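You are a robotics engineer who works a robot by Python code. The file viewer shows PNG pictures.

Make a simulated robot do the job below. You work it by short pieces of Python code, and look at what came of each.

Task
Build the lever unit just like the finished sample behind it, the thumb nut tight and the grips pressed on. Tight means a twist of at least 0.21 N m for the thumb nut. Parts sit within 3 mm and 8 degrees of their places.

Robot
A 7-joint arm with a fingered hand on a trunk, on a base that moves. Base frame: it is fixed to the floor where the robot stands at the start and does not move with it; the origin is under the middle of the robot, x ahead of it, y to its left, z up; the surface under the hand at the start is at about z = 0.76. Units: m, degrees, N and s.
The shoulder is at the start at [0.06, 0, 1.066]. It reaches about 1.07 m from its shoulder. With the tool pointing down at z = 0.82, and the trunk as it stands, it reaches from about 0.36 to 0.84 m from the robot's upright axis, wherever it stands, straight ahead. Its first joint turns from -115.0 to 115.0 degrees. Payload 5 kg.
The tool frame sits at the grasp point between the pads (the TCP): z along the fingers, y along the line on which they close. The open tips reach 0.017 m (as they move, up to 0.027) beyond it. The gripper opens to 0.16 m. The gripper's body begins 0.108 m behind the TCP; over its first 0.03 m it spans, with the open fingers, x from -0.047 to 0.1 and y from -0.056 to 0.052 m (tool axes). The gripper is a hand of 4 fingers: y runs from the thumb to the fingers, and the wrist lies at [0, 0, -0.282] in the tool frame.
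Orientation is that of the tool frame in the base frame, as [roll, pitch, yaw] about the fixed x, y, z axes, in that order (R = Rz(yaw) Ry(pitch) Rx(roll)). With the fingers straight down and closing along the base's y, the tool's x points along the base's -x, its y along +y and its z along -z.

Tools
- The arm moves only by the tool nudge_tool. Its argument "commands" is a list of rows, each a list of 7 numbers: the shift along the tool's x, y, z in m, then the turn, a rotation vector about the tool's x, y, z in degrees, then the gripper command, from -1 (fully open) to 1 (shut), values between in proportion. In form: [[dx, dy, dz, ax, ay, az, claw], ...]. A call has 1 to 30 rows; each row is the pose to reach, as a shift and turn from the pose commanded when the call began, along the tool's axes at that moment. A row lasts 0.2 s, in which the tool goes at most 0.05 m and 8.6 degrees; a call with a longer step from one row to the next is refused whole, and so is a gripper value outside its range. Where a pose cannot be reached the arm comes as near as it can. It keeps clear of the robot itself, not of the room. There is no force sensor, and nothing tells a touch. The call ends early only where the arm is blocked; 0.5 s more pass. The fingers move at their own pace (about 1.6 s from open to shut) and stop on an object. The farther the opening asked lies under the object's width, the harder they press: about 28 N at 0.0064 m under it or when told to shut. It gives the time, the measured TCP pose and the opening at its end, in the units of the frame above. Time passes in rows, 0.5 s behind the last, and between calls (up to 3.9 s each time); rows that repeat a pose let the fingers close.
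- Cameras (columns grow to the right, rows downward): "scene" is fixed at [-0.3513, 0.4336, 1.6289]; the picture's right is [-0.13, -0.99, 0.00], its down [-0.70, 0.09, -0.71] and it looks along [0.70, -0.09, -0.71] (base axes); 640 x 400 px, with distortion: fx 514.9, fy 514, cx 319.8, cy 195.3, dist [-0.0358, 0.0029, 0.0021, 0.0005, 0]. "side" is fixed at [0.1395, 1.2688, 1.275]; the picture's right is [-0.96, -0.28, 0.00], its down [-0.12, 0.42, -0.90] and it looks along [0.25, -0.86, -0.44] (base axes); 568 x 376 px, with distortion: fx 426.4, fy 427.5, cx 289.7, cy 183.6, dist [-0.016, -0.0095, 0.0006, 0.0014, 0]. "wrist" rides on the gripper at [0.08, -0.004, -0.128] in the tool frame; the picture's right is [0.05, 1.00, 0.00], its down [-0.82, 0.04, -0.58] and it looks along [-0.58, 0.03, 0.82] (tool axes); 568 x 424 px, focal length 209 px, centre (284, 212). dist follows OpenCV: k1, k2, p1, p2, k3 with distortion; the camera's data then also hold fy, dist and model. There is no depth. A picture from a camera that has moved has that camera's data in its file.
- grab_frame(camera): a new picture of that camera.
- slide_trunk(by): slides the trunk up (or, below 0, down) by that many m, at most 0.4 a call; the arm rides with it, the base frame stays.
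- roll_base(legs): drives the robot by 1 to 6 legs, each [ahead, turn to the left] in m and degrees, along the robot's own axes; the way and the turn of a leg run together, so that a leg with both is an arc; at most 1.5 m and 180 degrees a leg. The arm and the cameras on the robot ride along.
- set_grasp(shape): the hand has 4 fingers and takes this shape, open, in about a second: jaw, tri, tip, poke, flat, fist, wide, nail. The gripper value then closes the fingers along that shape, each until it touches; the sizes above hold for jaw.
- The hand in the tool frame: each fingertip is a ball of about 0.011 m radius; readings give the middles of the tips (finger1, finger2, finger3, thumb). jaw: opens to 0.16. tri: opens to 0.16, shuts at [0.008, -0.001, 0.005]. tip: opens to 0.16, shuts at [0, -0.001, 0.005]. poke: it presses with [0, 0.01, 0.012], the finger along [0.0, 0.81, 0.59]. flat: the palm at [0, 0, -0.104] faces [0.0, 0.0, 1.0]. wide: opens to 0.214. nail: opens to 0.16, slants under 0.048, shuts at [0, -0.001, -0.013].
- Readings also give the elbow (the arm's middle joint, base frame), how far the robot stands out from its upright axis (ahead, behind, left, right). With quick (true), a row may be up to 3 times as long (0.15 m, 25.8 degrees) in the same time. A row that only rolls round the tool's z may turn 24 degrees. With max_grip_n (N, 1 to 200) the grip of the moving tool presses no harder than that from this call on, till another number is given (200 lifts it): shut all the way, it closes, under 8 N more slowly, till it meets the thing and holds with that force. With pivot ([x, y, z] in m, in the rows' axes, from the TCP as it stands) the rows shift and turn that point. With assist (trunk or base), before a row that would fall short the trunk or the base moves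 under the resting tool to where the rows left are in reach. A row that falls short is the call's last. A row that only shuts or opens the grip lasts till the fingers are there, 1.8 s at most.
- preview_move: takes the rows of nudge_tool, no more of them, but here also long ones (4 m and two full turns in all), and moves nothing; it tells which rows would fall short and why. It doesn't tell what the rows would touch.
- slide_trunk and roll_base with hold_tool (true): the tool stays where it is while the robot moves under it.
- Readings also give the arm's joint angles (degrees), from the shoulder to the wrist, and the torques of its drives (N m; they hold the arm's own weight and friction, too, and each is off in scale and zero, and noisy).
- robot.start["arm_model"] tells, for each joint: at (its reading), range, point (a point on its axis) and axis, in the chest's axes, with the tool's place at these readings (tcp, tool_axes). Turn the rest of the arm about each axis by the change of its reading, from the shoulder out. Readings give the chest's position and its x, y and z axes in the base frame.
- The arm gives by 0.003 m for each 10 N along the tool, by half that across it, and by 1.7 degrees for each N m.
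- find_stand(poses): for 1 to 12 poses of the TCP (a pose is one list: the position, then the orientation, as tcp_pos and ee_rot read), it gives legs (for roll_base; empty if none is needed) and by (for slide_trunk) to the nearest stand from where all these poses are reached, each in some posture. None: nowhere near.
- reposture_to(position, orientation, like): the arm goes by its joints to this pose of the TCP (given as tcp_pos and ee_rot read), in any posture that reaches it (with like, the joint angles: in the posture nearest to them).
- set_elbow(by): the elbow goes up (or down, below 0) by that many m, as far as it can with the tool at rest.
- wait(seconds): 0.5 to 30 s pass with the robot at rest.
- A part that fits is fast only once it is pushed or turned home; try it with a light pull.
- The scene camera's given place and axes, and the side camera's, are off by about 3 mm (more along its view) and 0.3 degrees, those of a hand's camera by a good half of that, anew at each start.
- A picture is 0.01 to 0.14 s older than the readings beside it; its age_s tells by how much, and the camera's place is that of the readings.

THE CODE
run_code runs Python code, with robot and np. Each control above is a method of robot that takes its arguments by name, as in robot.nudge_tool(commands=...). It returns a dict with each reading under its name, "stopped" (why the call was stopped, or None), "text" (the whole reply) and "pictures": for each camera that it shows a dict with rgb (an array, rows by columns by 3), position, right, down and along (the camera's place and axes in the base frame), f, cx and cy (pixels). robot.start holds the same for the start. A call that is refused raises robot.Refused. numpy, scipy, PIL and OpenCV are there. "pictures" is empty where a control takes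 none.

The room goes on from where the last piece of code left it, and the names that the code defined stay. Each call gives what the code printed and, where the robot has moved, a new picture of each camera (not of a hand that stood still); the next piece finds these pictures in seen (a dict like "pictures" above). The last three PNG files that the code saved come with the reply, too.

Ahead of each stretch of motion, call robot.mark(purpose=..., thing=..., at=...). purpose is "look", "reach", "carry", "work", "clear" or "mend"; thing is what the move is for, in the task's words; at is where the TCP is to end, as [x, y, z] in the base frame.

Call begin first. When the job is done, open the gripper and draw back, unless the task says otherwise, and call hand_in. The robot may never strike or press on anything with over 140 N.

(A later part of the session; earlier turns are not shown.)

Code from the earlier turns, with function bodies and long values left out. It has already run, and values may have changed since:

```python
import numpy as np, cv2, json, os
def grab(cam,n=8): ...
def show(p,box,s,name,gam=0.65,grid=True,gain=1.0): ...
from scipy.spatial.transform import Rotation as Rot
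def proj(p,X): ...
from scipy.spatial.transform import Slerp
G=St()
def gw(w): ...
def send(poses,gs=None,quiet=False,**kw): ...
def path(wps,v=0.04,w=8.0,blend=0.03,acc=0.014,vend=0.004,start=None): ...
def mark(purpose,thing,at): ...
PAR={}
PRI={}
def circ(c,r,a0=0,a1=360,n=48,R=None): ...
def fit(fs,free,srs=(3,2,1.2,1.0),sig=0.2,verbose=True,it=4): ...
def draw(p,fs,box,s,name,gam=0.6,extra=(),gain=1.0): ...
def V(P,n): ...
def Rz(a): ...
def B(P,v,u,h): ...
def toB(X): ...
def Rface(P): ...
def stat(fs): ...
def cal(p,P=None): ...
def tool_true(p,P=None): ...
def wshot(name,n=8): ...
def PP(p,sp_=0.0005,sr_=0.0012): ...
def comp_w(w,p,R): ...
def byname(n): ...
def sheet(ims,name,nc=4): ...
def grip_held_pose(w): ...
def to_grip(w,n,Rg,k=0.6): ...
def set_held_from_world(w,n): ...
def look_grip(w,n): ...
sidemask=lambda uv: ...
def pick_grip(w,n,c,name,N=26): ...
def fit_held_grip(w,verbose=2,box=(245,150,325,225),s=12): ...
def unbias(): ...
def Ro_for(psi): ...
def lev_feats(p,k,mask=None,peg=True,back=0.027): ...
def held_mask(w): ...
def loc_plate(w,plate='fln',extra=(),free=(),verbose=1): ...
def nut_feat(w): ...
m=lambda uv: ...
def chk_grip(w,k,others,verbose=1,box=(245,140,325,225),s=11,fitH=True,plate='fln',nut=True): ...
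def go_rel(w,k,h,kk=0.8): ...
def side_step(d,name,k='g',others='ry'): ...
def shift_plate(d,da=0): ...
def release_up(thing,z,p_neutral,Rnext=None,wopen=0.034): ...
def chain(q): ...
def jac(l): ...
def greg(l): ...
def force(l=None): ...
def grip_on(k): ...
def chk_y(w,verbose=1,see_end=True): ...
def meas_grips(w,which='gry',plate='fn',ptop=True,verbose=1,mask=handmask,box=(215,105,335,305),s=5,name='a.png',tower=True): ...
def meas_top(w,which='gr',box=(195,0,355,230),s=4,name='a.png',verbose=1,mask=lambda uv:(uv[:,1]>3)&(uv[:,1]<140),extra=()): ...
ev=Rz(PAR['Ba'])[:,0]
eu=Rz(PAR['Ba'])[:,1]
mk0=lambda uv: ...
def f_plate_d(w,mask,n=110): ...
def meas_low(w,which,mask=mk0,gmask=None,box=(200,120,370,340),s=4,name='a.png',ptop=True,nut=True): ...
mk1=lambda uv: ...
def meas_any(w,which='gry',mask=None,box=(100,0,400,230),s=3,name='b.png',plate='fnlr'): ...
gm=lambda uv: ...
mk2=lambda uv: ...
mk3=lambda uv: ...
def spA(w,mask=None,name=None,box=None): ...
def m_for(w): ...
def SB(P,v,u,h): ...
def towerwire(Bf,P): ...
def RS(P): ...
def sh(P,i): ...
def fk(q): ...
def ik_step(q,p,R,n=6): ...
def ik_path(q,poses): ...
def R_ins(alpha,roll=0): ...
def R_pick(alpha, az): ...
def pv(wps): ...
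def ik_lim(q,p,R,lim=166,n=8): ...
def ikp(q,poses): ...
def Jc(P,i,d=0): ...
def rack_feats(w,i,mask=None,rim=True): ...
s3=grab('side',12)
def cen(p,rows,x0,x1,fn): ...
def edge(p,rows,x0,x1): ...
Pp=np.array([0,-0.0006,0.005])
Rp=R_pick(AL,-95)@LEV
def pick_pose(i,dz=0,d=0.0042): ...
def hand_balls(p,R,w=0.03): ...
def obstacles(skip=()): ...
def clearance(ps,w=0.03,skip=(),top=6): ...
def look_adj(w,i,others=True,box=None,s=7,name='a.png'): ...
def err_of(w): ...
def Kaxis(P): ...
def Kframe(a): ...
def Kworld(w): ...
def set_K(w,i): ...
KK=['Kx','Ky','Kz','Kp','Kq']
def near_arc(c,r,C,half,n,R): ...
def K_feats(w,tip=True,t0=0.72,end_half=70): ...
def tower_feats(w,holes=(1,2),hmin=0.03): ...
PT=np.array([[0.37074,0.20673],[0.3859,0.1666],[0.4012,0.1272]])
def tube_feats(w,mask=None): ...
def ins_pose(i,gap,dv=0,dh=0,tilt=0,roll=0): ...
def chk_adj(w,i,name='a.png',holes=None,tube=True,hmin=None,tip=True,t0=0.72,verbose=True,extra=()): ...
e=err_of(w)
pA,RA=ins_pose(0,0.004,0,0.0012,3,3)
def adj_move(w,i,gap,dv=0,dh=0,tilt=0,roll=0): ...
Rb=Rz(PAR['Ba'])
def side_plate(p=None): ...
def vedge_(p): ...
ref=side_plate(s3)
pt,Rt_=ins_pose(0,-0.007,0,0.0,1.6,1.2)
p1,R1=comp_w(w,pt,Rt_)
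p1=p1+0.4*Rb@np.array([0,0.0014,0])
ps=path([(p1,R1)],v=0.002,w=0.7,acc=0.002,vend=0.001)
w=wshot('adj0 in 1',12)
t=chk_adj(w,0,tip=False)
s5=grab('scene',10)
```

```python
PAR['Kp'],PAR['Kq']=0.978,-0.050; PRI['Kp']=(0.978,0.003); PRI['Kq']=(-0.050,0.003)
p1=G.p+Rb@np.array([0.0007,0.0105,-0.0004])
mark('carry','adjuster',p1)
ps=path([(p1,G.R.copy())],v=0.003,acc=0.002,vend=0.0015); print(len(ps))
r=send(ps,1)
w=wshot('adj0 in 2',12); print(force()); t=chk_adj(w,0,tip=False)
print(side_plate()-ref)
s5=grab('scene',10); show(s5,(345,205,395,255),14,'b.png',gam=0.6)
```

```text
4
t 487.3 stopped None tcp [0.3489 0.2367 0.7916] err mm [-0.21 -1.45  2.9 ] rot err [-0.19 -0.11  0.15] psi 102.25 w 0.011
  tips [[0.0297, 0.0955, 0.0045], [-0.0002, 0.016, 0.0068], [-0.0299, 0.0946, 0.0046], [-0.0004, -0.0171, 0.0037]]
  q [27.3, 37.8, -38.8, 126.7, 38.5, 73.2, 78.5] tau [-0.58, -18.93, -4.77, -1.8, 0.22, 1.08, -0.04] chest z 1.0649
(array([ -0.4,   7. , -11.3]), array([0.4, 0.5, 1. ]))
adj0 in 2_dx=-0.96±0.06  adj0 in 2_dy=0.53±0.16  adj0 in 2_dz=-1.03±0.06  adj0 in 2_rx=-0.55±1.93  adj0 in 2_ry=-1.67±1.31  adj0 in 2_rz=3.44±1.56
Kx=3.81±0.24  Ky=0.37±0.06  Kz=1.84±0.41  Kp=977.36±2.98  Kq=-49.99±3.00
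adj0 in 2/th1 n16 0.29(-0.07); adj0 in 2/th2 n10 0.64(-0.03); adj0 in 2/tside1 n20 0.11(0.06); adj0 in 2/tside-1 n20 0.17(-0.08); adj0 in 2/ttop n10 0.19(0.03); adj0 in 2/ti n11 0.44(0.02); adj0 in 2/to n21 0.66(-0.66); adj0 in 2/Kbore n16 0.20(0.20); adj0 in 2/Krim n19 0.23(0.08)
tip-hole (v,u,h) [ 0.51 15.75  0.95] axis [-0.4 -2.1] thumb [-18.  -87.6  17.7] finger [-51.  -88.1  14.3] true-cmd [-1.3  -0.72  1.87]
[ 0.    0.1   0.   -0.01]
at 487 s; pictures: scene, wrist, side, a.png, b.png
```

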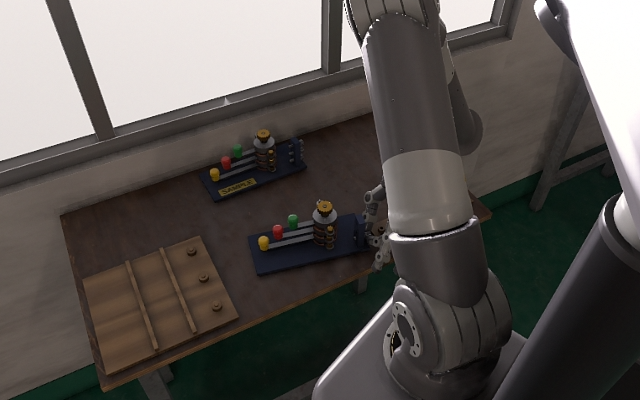

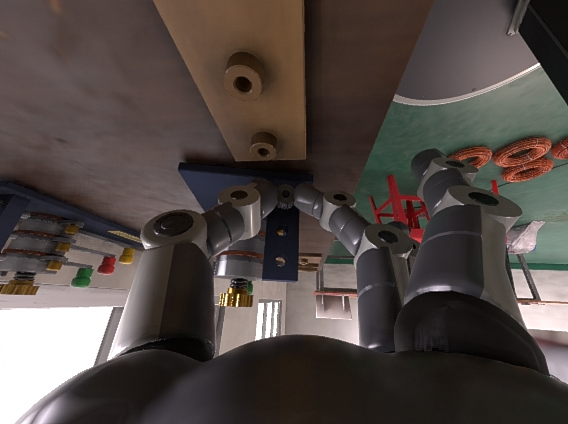

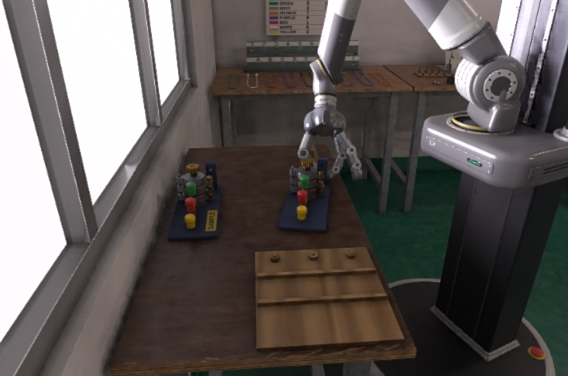

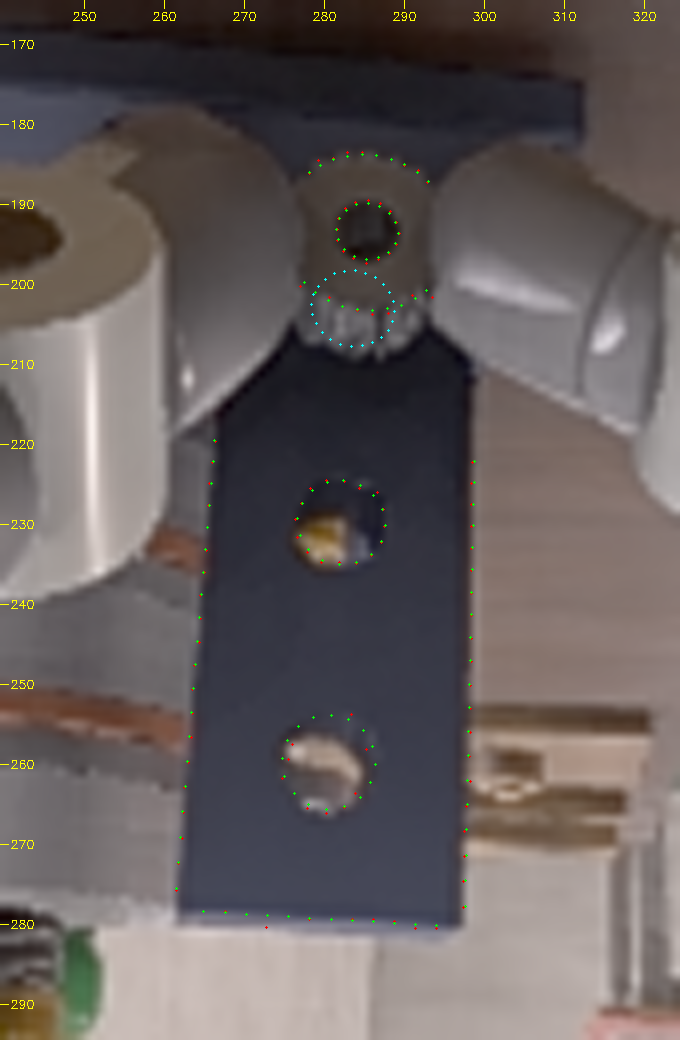

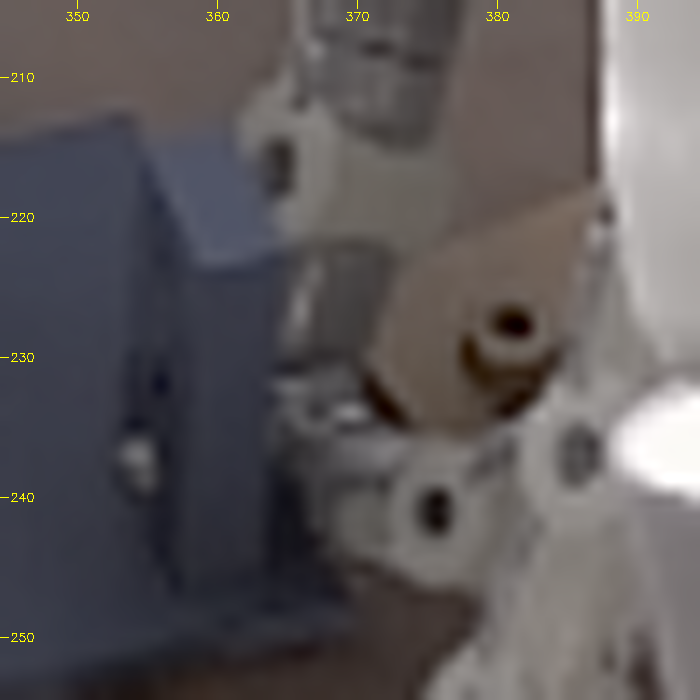

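```python
def push_path(w,i,dh=0.0042,over=0.0,wo=0.022):
    tp,Rt=tool_true(w); e=w['cp']-tp; R=G.R.copy(); th=np.array([0,-wo/2-0.013,0.004])
    c,Rk=Kworld(w)(PAR); uh=toB(c)[1]; hh=PAR['h1']+i*PAR['hp']+dh
    t0=toB(tp+Rt@th); at=lambda v,u,h:B(PAR,v,u,h)-Rt@th+0.6*e
    ub=uh-0.0128-0.004
    wps=[(at(t0[0],ub+0.002,hh+0.001),R),(at((t0[0]+PAR['tv'])/2,ub-0.001,hh+0.001),R),(at(PAR['tv'],ub,hh),R,0.008),(at(PAR['tv'],PAR['tu1']-PAR['aL']-0.0128+over,hh),R,0.004)]
    ps=[(G.p.copy(),R)]*2+path(wps,v=0.008,acc=0.004,blend=0.002,vend=0.0015)
    return ps,[gw(0.019),gw(wo)]+[gw(wo)]*(len(ps)-2),th
ps,gs,th=push_path(w,0)
print([(toB(p+R@th-(w['cp']-tool_true(w)[0]))*1e3).round(1).tolist() for p,R in ps])
```

```text
[[-11.0, -87.5, 17.3], [-11.0, -87.5, 17.3], [-11.2, -94.4, 18.3], [-11.4, -101.8, 19.3], [-13.0, -108.7, 20.3], [-20.2, -110.5, 20.3], [-27.6, -111.1, 20.0], [-34.4, -110.6, 19.4], [-36.4, -107.6, 19.3], [-36.4, -103.9, 19.3], [-36.4, -100.1, 19.3], [-36.4, -97.2, 19.3]]
at 487 s; pictures: none, as the robot has not moved
```

```python
mark('work','adjuster',ps[-1][0])
r=send(ps,gs)
w=wshot('adj0 pushed',12); print(force())
def chk_push(w,i,name='a.png',box=(215,160,325,295),holes=None):
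    ks=PP(w,0.002,0.002); holes=list(range(i+1,3)) if holes is None else holes
    tp,Rt=tool_true(w); hand=cv2.convexHull(proj(cal(w),np.vstack([circ(tp+Rt@w['tips'][3],0.0145,R=cal(w)['R'].T)[0]])).astype(np.float32))
    g=tower_feats(w,holes,0.032+0.02*i if i<2 else 0.005)
    fit(g,ks,srs=(3,2,1.2,1)); stat(g)
    tp,Rt=tool_true(w); print('thumb',(toB(tp+Rt@w['tips'][3])*1e3).round(1),'true-cmd',((toB(tp)-toB(w['cp']))*1e3).round(2))
    ex=[circ(B(PAR,PAR['tv'],PAR['tu1']-d,PAR['h1']+j*PAR['hp']),PAR['aR'],n=30,R=Rface(PAR))[0] for d in(0,PAR['aL']) for j in range(i+1)]
    draw(w,g,box,8,name,extra=ex)
chk_push(w,0)
print(side_plate()-ref)
s5=grab('scene',10)
def tips_wire(n): return [circ(B(PAR,PAR['tv'],PAR['tu1']+PAR['aS'],PAR['h1']+j*PAR['hp']),PAR['ar'],n=12,R=Rface(PAR))[0] for j in range(n)]
draw(s5,[],(340,205,390,255),14,'b.png',gam=0.6,extra=tips_wire(1)+towerwire(B,PAR))
```

```text
t 490.8 stopped None tcp [0.3252 0.2225 0.7921] err mm [-0.38 -2.09  1.48] rot err [-0.23 -0.22  0.14] psi 102.24 w 0.0214
  tips [[0.0298, 0.124, -0.0152], [-0.0003, 0.0205, 0.0069], [-0.0306, 0.124, -0.014], [0.0004, -0.0227, 0.0045]]
  q [29.0, 36.6, -39.9, 129.5, 37.5, 72.5, 75.8] tau [-1.39, -18.82, -3.31, -1.09, 0.37, 1.4, -0.07] chest z 1.0649
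(array([  0.2,   9.7, -13. ]), array([0.4, 0.5, 1. ]))
adj0 pushed_dx=-0.61±0.10  adj0 pushed_dy=-0.75±0.37  adj0 pushed_dz=-1.59±0.09  adj0 pushed_rx=0.02±1.99  adj0 pushed_ry=0.04±1.57  adj0 pushed_rz=-0.02±2.00
adj0 pushed/th1 n14 0.91(0.76); adj0 pushed/th2 n12 0.83(0.56); adj0 pushed/tside1 n17 0.16(0.08); adj0 pushed/tside-1 n20 0.13(-0.01); adj0 pushed/ttop n12 0.33(0.07)
thumb [-37.8 -99.2  16.7] true-cmd [-1.43 -2.64 -0.11]
[ 0.05  0.06  0.02 -0.03]
at 491 s; pictures: scene, wrist, side, a.png, b.png
```

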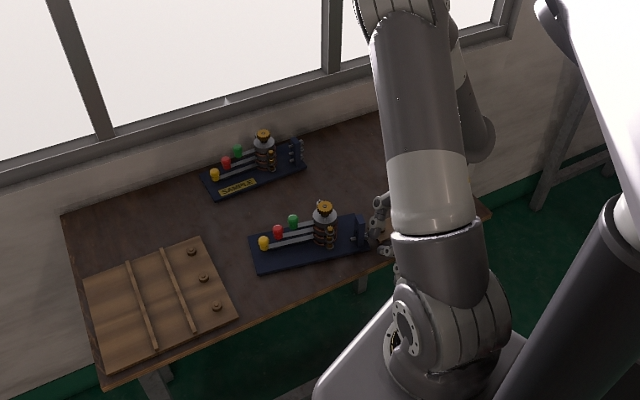

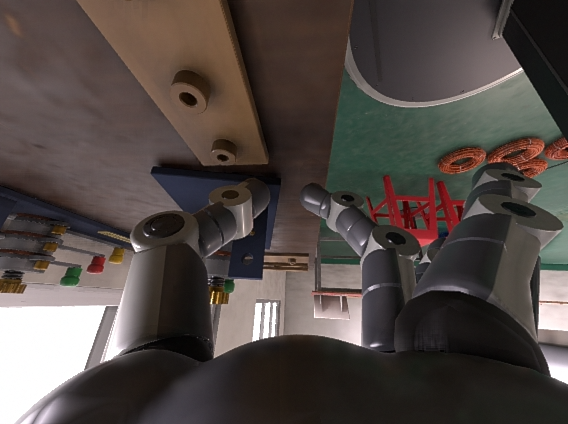

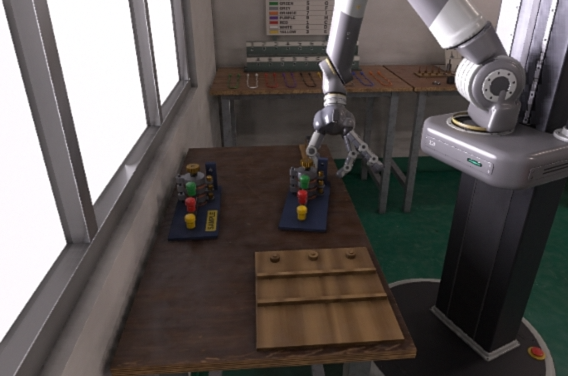

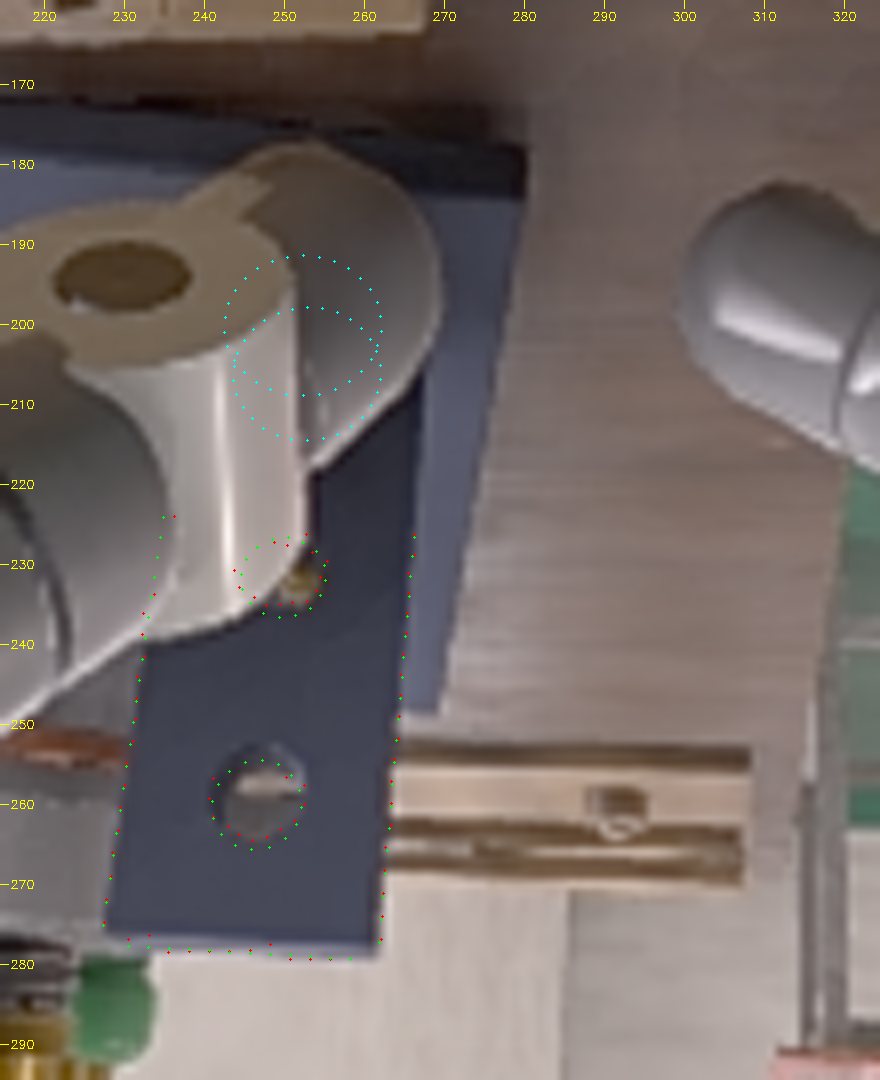

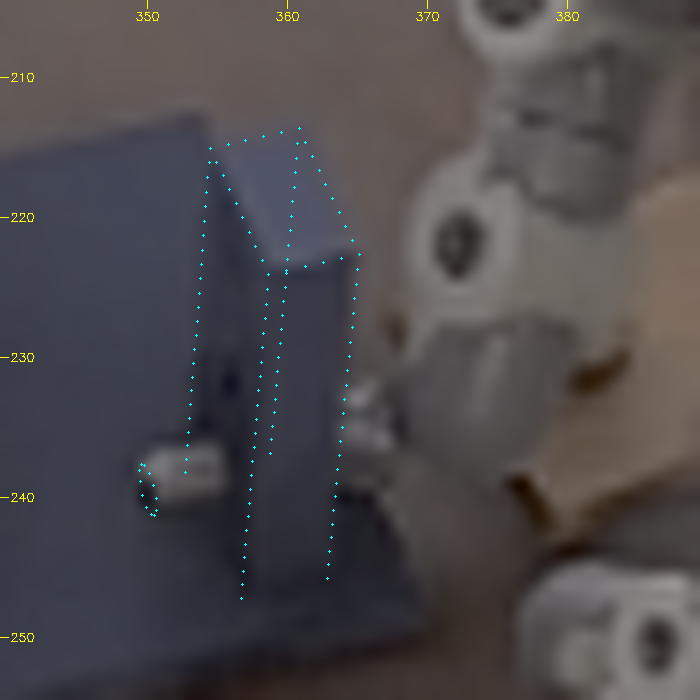

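```python
s6=grab('scene',16)
p1=G.p+eu*0.0015
mark('work','adjuster',p1)
r=send([(G.p+(p1-G.p)*s_,G.R.copy()) for s_ in(0.5,1.0)])
w=wshot('adj0 pushed 2',12); print(force()); print(side_plate()-ref)
s7=grab('scene',16)
for p in(s6,s7):
    a=p['avg'][236:241,345:358].mean(2).mean(0); print(a.round(0))
    a=p['avg'][216:221,352:370].mean(2).mean(0); print('  tower',a.round(0))
ims=[show(p,(342,220,378,250),16,None,gam=0.6) for p in(s6,s7)]; sheet(ims,'b.png',2)
chk_push(w,0)
```

```text
t 491.5 stopped None tcp [0.3263 0.2233 0.7905] err mm [ 0.93 -2.71 -0.12] rot err [-0.55 -0.07 -0.11] psi 102.00 w 0.0215
  tips [[0.0298, 0.124, -0.0152], [-0.0003, 0.0205, 0.0069], [-0.0306, 0.124, -0.014], [0.0004, -0.0227, 0.0045]]
  q [28.6, 36.6, -40.0, 129.6, 37.8, 72.3, 76.1] tau [-3.0, -18.83, -1.71, -0.01, 0.53, 2.36, -0.17] chest z 1.0648
(array([  0.1,  13.9, -12.4]), array([0.4, 0.5, 1. ]))
[ 0.02  0.05  0.   -0.01]
[27. 27. 26. 25. 23. 27. 46. 39. 36. 33. 27. 11. 11.]
  tower [33. 33. 31. 25. 32. 43. 46. 46. 46. 46. 45. 46. 47. 46. 46. 45. 44. 49.]
[27. 27. 26. 25. 23. 28. 44. 37. 34. 32. 27. 10. 11.]
  tower [33. 33. 31. 25. 32. 43. 46. 46. 46. 45. 45. 46. 47. 47. 46. 46. 44. 53.]
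adj0 pushed 2_dx=-0.87±0.10  adj0 pushed 2_dy=-1.27±0.36  adj0 pushed 2_dz=-0.10±0.09  adj0 pushed 2_rx=-0.02±1.99  adj0 pushed 2_ry=-1.28±1.51  adj0 pushed 2_rz=-0.06±2.00
adj0 pushed 2/th1 n9 0.94(0.16); adj0 pushed 2/th2 n9 0.74(0.31); adj0 pushed 2/tside1 n19 0.14(0.01); adj0 pushed 2/tside-1 n20 0.15(0.02); adj0 pushed 2/ttop n12 0.25(0.00)
thumb [-37.  -99.1  16.5] true-cmd [-0.57 -3.95 -0.22]
at 491 s; pictures: scene, wrist, side, b.png, a.png
```

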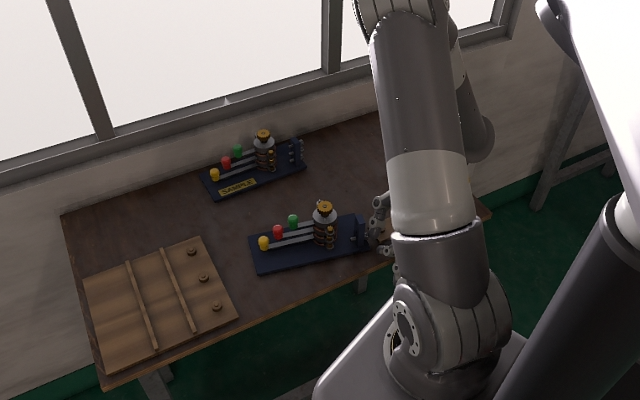

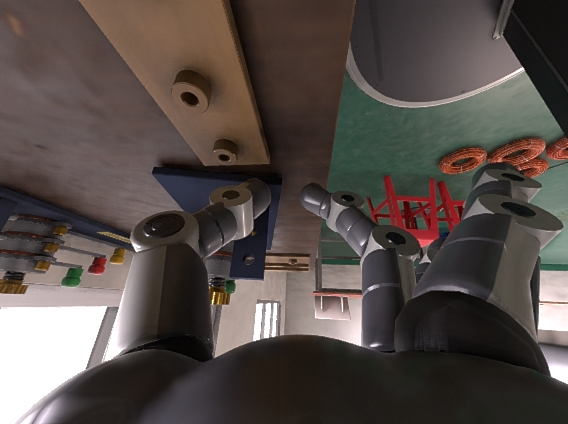

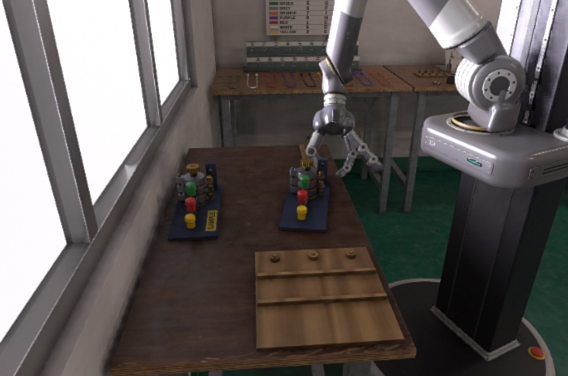

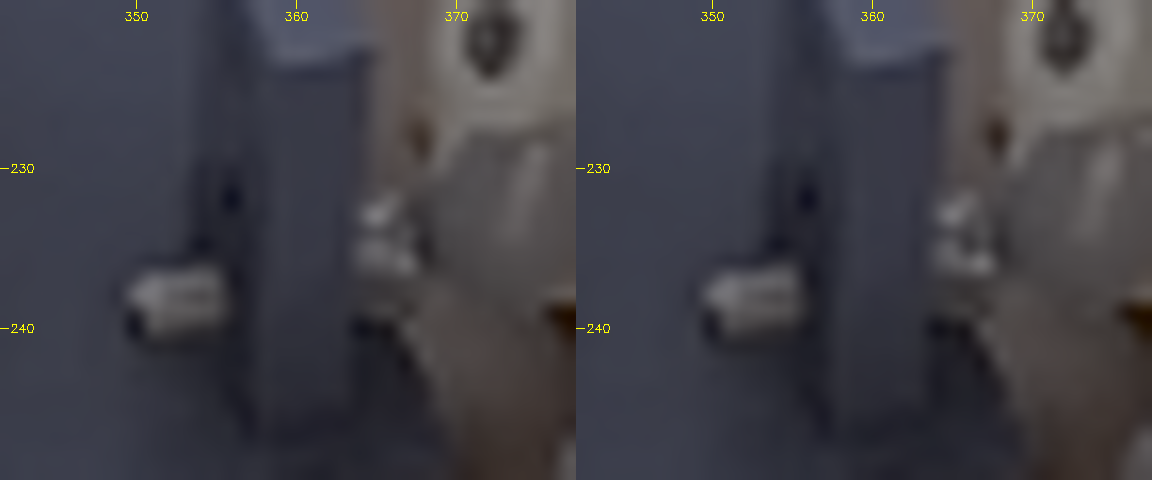

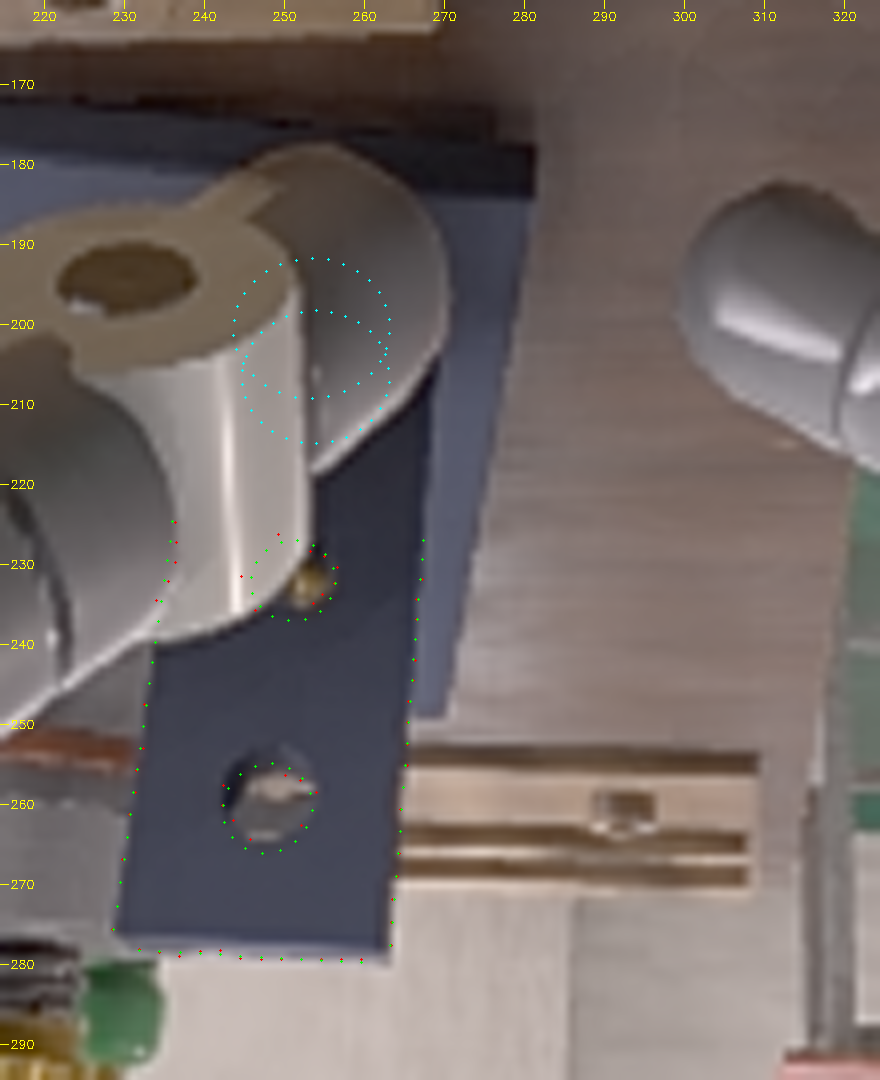

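```python
_obs=obstacles
def obstacles(skip=()):
    O=_obs(skip)+[('tube%d'%i,np.r_[PT[i],0],0.0077,0.7772) for i in range(3)]
    O+=[('head%d'%i,B(PAR,PAR['tv'],-0.078,0),0.008,B(PAR,0,0,PAR['h1']+i*PAR['hp']+0.008)[2]) for i in skip if i<NDONE]
    return O
NDONE=1
def to_pick(i):
    pt,_=pick_pose(i); pt=pt+np.array([0.0003,0.0008,-0.0008]); pa=pt+[0,0,0.024]
    Rm=Slerp([0,1],Rot.from_matrix([G.R,Rp]))
    b=G.p-eu*0.012+[0,0,0.012]; zz=max(0.852,G.p[2]+0.02)
    m1=np.r_[G.p[:2]*0.72+pa[:2]*0.28,zz]; m2=np.r_[G.p[:2]*0.2+pa[:2]*0.8,0.848]
    return path([(b,G.R.copy()),(m1,Rm(0.25).as_matrix()),(m2,Rm(0.85).as_matrix()),(pa,Rp),(pt,Rp,0.012)],v=0.028,w=6.5,blend=0.012,vend=0.003)
ps=to_pick(1); print(len(ps)); clearance(ps,w=0.026,skip=(0,),top=10)
print([(toB(p)*1e3).round(0).tolist() for p,R in ps]); print(pv(ps)['text'][:60])
```

```text
18
[(('thu', 'adj1'), 4.7, 17), (('thu', 'head0'), 4.9, 0), (('fin', 'adj1'), 5.4, 17), (('nailt', 'head0'), 7.9, 0), (('nailt', 'adj1'), 9.7, 17), (('nailf', 'adj1'), 9.8, 16), (('thu', 'tube0'), 13.7, 0), (('thu', 'tower'), 16.0, 0), (('kt', 'tube0'), 18.0, 0), (('kf', 'adj0'), 18.6, 17)]
[[-59.0, -107.0, 29.0], [-54.0, -120.0, 43.0], [-48.0, -132.0, 57.0], [-42.0, -143.0, 71.0], [-36.0, -155.0, 81.0], [-31.0, -167.0, 81.0], [-27.0, -178.0, 81.0], [-22.0, -190.0, 80.0], [-17.0, -202.0, 80.0], [-12.0, -213.0, 79.0], [-8.0, -225.0, 79.0], [-3.0, -237.0, 78.0], [2.0, -249.0, 78.0], [8.0, -264.0, 73.0], [15.0, -281.0, 65.0], [19.0, -291.0, 56.0], [19.0, -292.0, 44.0], [19.0, -292.0, 36.0]]
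every row is in reach
fingertips at the last pose, as now be
at 491 s; pictures: scene, wrist, side
```

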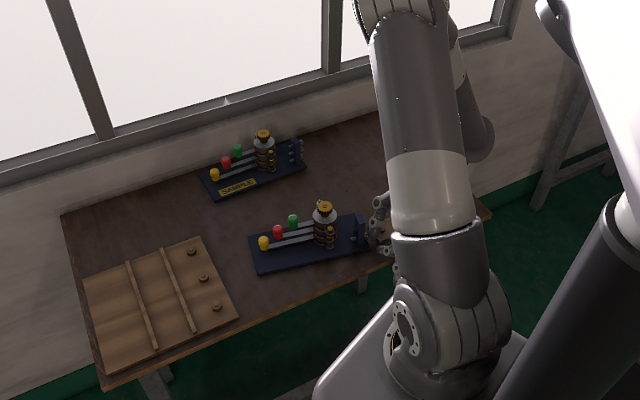

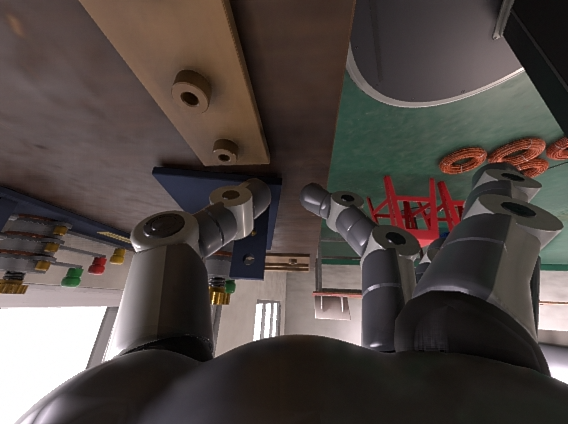

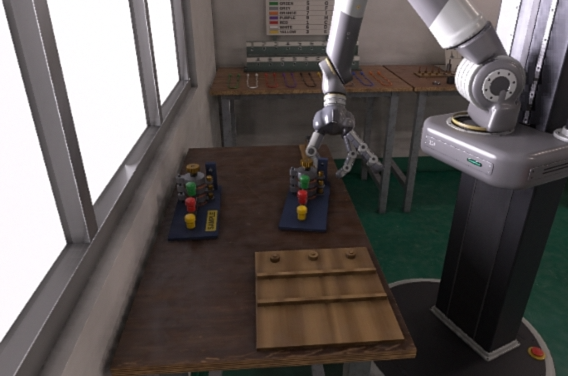

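```python
def to_pick(i):
    pt,_=pick_pose(i); pt=pt+np.array([0.0003,0.0008,-0.0008]); pa=pt+[0,0,0.024]
    Rm=Slerp([0,1],Rot.from_matrix([G.R,Rp]))
    b0=G.p-eu*0.006; b=G.p-eu*0.014+[0,0,0.008]; zz=max(0.852,G.p[2]+0.015)
    m1=np.r_[G.p[:2]*0.72+pa[:2]*0.28,zz]; m2=np.r_[G.p[:2]*0.2+pa[:2]*0.8,0.848]
    return [(b0,G.R.copy())]+path([(b,G.R.copy()),(m1,Rm(0.25).as_matrix()),(m2,Rm(0.85).as_matrix()),(pa,Rp),(pt,Rp,0.008)],v=0.028,w=6.5,blend=0.012,vend=0.003,start=(b0,G.R))
ps=to_pick(1); clearance(ps[1:],w=0.03,skip=(0,),top=6)
mark('reach','adjuster',ps[-1][0])
n=len(ps); gs=[G.g]*3+[gw(0.032)]*(n-4)+[gw(0.028)]
r=send(ps,gs)
w=wshot('at adj1'); print(force())
fs=look_adj(w,1,s=6,box=(215,120,345,250))
tp,Rt=tool_true(w); d_=tp+Rt@Pp-Jc(PAR,1,0.0042); print('pinch point - target',(d_*1e3).round(2))
s5=grab('scene',12); draw(s5,[],(340,205,390,255),14,'b.png',gam=0.6,extra=tips_wire(1)+towerwire(B,PAR))
```

```text
[(('thu', 'adj1'), 6.6, 17), (('fin', 'adj1'), 7.4, 17), (('thu', 'tube0'), 10.2, 0), (('thu', 'head0'), 11.5, 0), (('nailt', 'adj1'), 11.6, 17), (('nailf', 'adj1'), 11.7, 16)]
t 495.7 stopped None tcp [0.4337 0.0463 0.8073] err mm [ 0.25 -1.13  1.32] rot err [ 0.11 -0.01  0.09] psi 82.63 w 0.0284
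  tips [[0.03, 0.1238, -0.0144], [0.0002, 0.0245, 0.0065], [-0.0305, 0.1198, -0.0104], [-0.0001, -0.0272, 0.0046]]
  q [-17.2, 83.9, -72.5, 112.4, 18.8, 51.7, 155.0] tau [-0.13, -20.02, -14.65, 3.64, -1.03, -0.6, -0.24] chest z 1.0639
(array([ 2.9, -6.3, -2.9]), array([0.4, 0.8, 0.7]))
at adj1_dx=-0.35±0.05  at adj1_dy=-0.44±0.14  at adj1_dz=0.18±0.25  at adj1_rx=0.11±1.17  at adj1_ry=0.01±1.19  at adj1_rz=0.97±1.02
at adj1/bore1 n14 0.16(-0.16); at adj1/rim1 n36 0.17(0.05); at adj1/bore2 n14 0.07(-0.06); at adj1/rim2 n36 0.14(-0.02)
true-cmd [-0.1  -1.57  1.5 ] head top in tool [ 2.44 -0.19  2.39]
pinch point - target [ 0.21 -0.77  0.69]
at 496 s; pictures: scene, wrist, side, a.png, b.png
```

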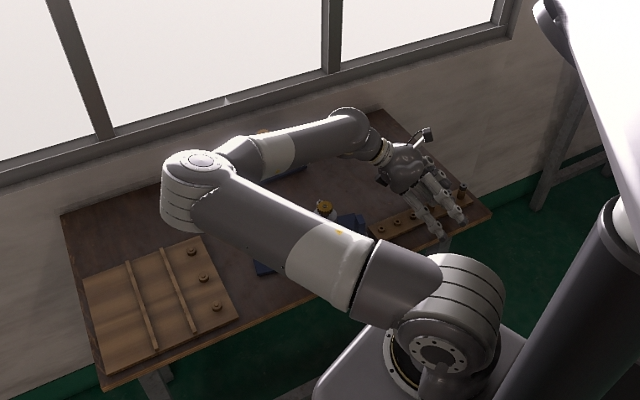

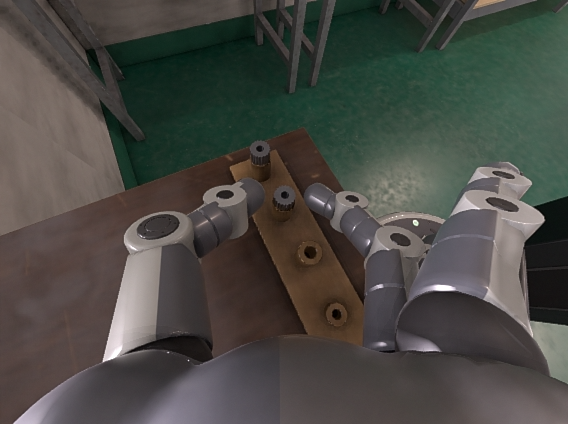

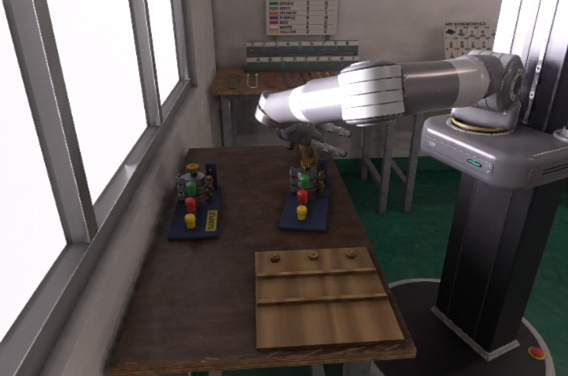

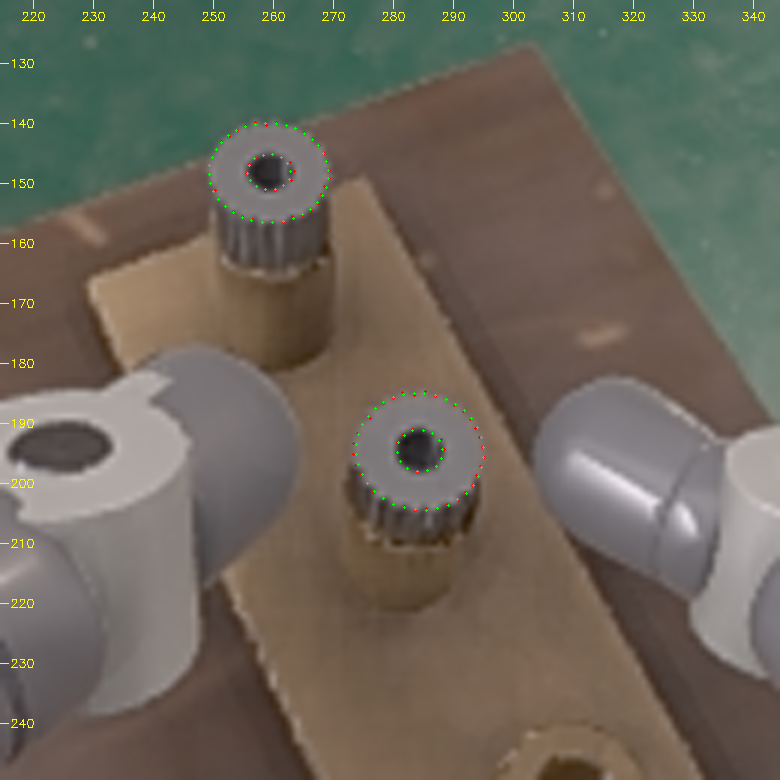

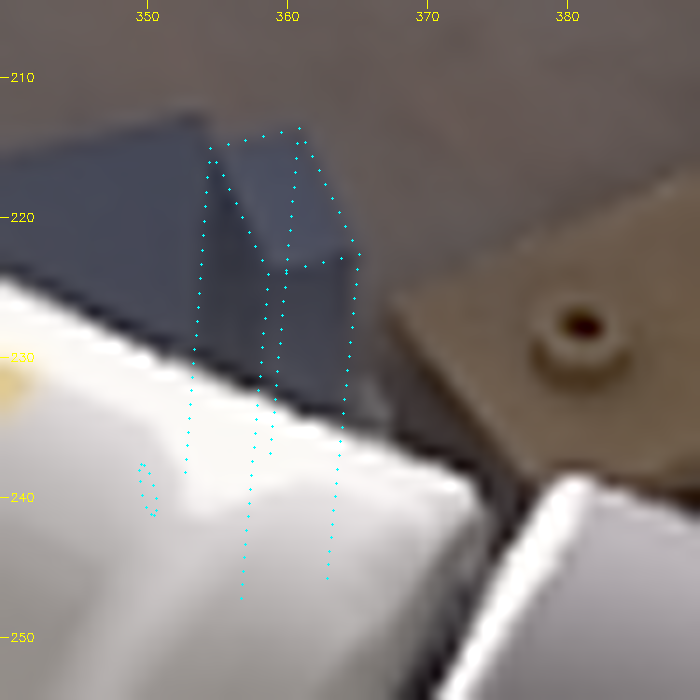

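```python
pc=G.p-0.6*d_
r=send([(pc,Rp)]*7,1,max_grip_n=14)
w=wshot('grip adj1')
fs=look_adj(w,1,s=7,box=(235,130,335,240)); print(force())
set_K(w,1); print([round(float(PAR[k])*1e3,2) for k in KK])
def carry_path(i,gap=0.007,dh=0.0015):
    pi_,Ri=ins_pose(i,gap,0,dh); pi_=pi_+Rb@np.array([0.0008,0.0004,-0.001])
    top=G.p+[0,0,0.031]; Rm=Slerp([0,1],Rot.from_matrix([G.R,Ri]))
    m1=np.r_[G.p[:2]*0.75+pi_[:2]*0.25,0.856]; m2=pi_-eu*0.025; m2[2]=max(pi_[2]+0.012,0.5*(pi_[2]+0.856)-0.01)
    p1=path([(top,G.R.copy())],v=0.008,acc=0.004,vend=0.008)
    return p1+path([(top+[0,0,0.004],G.R.copy()),(m1,Rm(0.25).as_matrix()),(m2,Rm(0.94).as_matrix()),(pi_,Ri,0.01)],v=0.025,w=6,blend=0.012,start=p1[-1])
ps=carry_path(1); print(len(ps)); clearance(ps[4:],w=0.012,skip=(0,1),top=8)
print([(toB(p+R@(V(PAR,'K')+Kaxis(PAR)*0.037))*1e3).round(0).tolist() for p,R in ps]); print(pv(ps)['text'][:60])
```

```text
t 498.0 stopped None tcp [0.4328 0.0478 0.807 ] err mm [-0.56 -0.13  1.43] rot err [ 0.09 -0.05  0.09] psi 82.64 w 0.0125
  tips [[0.0301, 0.0999, 0.0018], [-0.0002, 0.0151, 0.0057], [-0.0298, 0.1043, 0.0018], [0.0, -0.0181, 0.0043]]
  q [-17.4, 83.9, -72.4, 112.5, 18.9, 51.6, 155.1] tau [-0.19, -19.89, -14.44, 3.19, -1.16, -0.44, -0.16] chest z 1.0639
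grip adj1_dx=0.21±0.05  grip adj1_dy=-2.11±0.15  grip adj1_dz=-2.19±0.26  grip adj1_rx=0.38±1.17  grip adj1_ry=0.16±1.19  grip adj1_rz=-0.78±1.02
grip adj1/bore1 n14 0.19(-0.19); grip adj1/rim1 n32 0.28(0.19); grip adj1/bore2 n14 0.10(-0.08); grip adj1/rim2 n36 0.20(0.15)
true-cmd [-0.35 -2.24 -0.76] head top in tool [ 4.5  -0.45  0.64]
(array([ 2.4, -5.5, -2.3]), array([0.4, 0.8, 0.7]))
[4.5, -0.45, 0.64, 958.54, -29.62]
23
[(('nailt', 'head0'), 17.8, 18), (('nailf', 'head0'), 18.0, 18), (('thu', 'tube0'), 18.7, 18), (('thu', 'head0'), 19.6, 18), (('fin', 'head0'), 19.8, 18), (('nailt', 'tube0'), 22.0, 18), (('thu', 'tower'), 23.5, 18), (('fin', 'tower'), 24.9, 18)]
[[19.0, -295.0, 9.0], [19.0, -295.0, 17.0], [19.0, -295.0, 25.0], [19.0, -295.0, 33.0], [18.0, -289.0, 38.0], [15.0, -275.0, 42.0], [12.0, -261.0, 46.0], [9.0, -246.0, 50.0], [6.0, -233.0, 53.0], [2.0, -220.0, 51.0], [-1.0, -207.0, 50.0], [-5.0, -194.0, 49.0], [-8.0, -182.0, 48.0], [-12.0, -169.0, 47.0], [-16.0, -157.0, 47.0], [-20.0, -145.0, 47.0], [-24.0, -134.0, 47.0], [-28.0, -123.0, 47.0], [-32.0, -112.0, 47.0], [-34.0, -103.0, 46.0], [-35.0, -95.0, 44.0], [-35.0, -86.0, 41.0], [-35.0, -79.0, 38.0]]
every row is in reach
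fingertips at the last pose, as now be
at 498 s; pictures: scene, wrist, side, a.png
```

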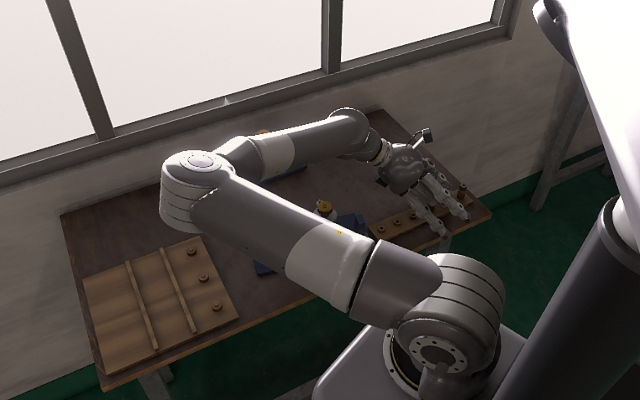

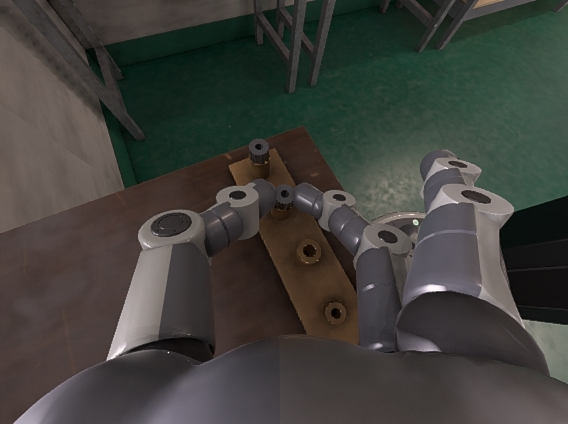

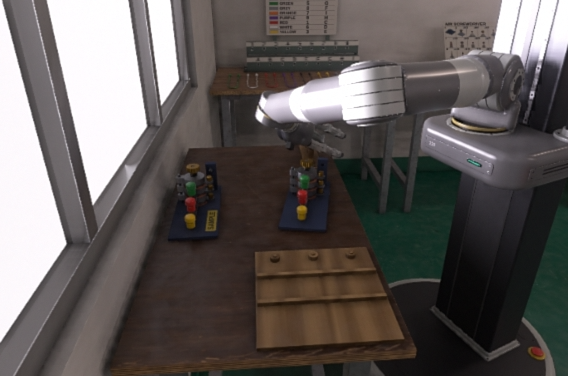

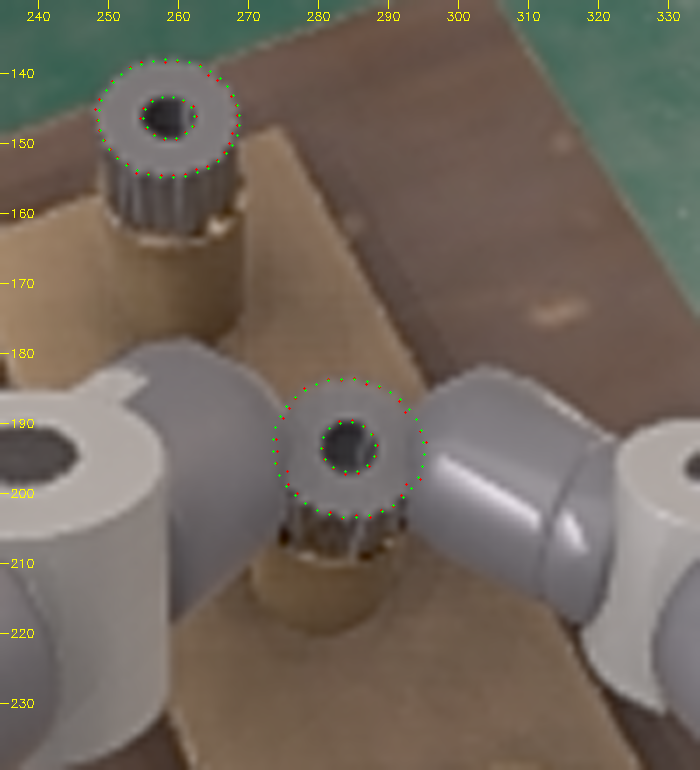

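```python
def regrip_fit(w,i,dz0):
    ks=PP(w,0.0015,0.0012); PRI[w['name']+'_dz']=(dz0,0.0002); PAR[w['name']+'_dz']=dz0
    fit(rack_feats(w,i)[:2],ks,srs=(4,3,2,1.2,1),verbose=0); set_K(w,i); print([round(float(PAR[k])*1e3,2) for k in KK])
regrip_fit(w,1,0.0)
ps=carry_path(1)
mark('carry','adjuster',ins_pose(1,-0.017)[0])
r=send(ps,1)
w=wshot('adj1 before',12); print(force())
t=chk_adj(w,1,hmin=0.052,tube=False)
print(side_plate()-ref)
s5=grab('scene',12); draw(s5,[],(340,205,390,255),14,'b.png',gam=0.6,extra=tips_wire(1))
```

```text
[3.28, -0.3, 2.65, 958.82, -29.42]
t 502.9 stopped None tcp [0.3501 0.2126 0.8132] err mm [-1.08 -1.32  0.99] rot err [ 0.    0.08 -0.01] psi 100.78 w 0.0124
  tips [[0.0301, 0.0999, 0.0018], [-0.0002, 0.0151, 0.0057], [-0.031, 0.1051, 0.0], [0.0, -0.0181, 0.0043]]
  q [31.5, 37.5, -39.8, 123.7, 32.2, 80.5, 77.6] tau [-0.23, -19.16, -4.85, -2.24, 0.22, 1.23, -0.04] chest z 1.0637
(array([ -0.1,   7.1, -10.3]), array([0.4, 0.5, 0.9]))
adj1 before_dx=-0.52±0.13  adj1 before_dy=0.50±0.40  adj1 before_dz=-0.50±0.12  adj1 before_rx=-0.26±1.99  adj1 before_ry=0.95±1.80  adj1 before_rz=0.01±2.00
Kx=3.70±0.24  Ky=-0.25±0.06  Kz=2.32±0.40  Kp=957.67±2.96  Kq=-40.29±2.16
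adj1 before/th2 n12 0.30(0.12); adj1 before/tside1 n20 0.11(-0.01); adj1 before/tside-1 n20 0.06(-0.03); adj1 before/ttop n12 0.14(0.01); adj1 before/Kbore n16 0.19(0.19); adj1 before/Krim n17 0.25(-0.14); adj1 before/Ksil n12 0.14(-0.04); adj1 before/Kend n11 0.04(-0.02)
tip-hole (v,u,h) [-0.54 -7.69  0.97] axis [ 0.6 -0.1] thumb [ -19.1 -112.    38.8] finger [ -52.4 -112.    37.9] true-cmd [-1.71 -0.55  0.49]
[ 0.06  0.11  0.02 -0.03]
at 503 s; pictures: scene, wrist, side, a.png, b.png
```

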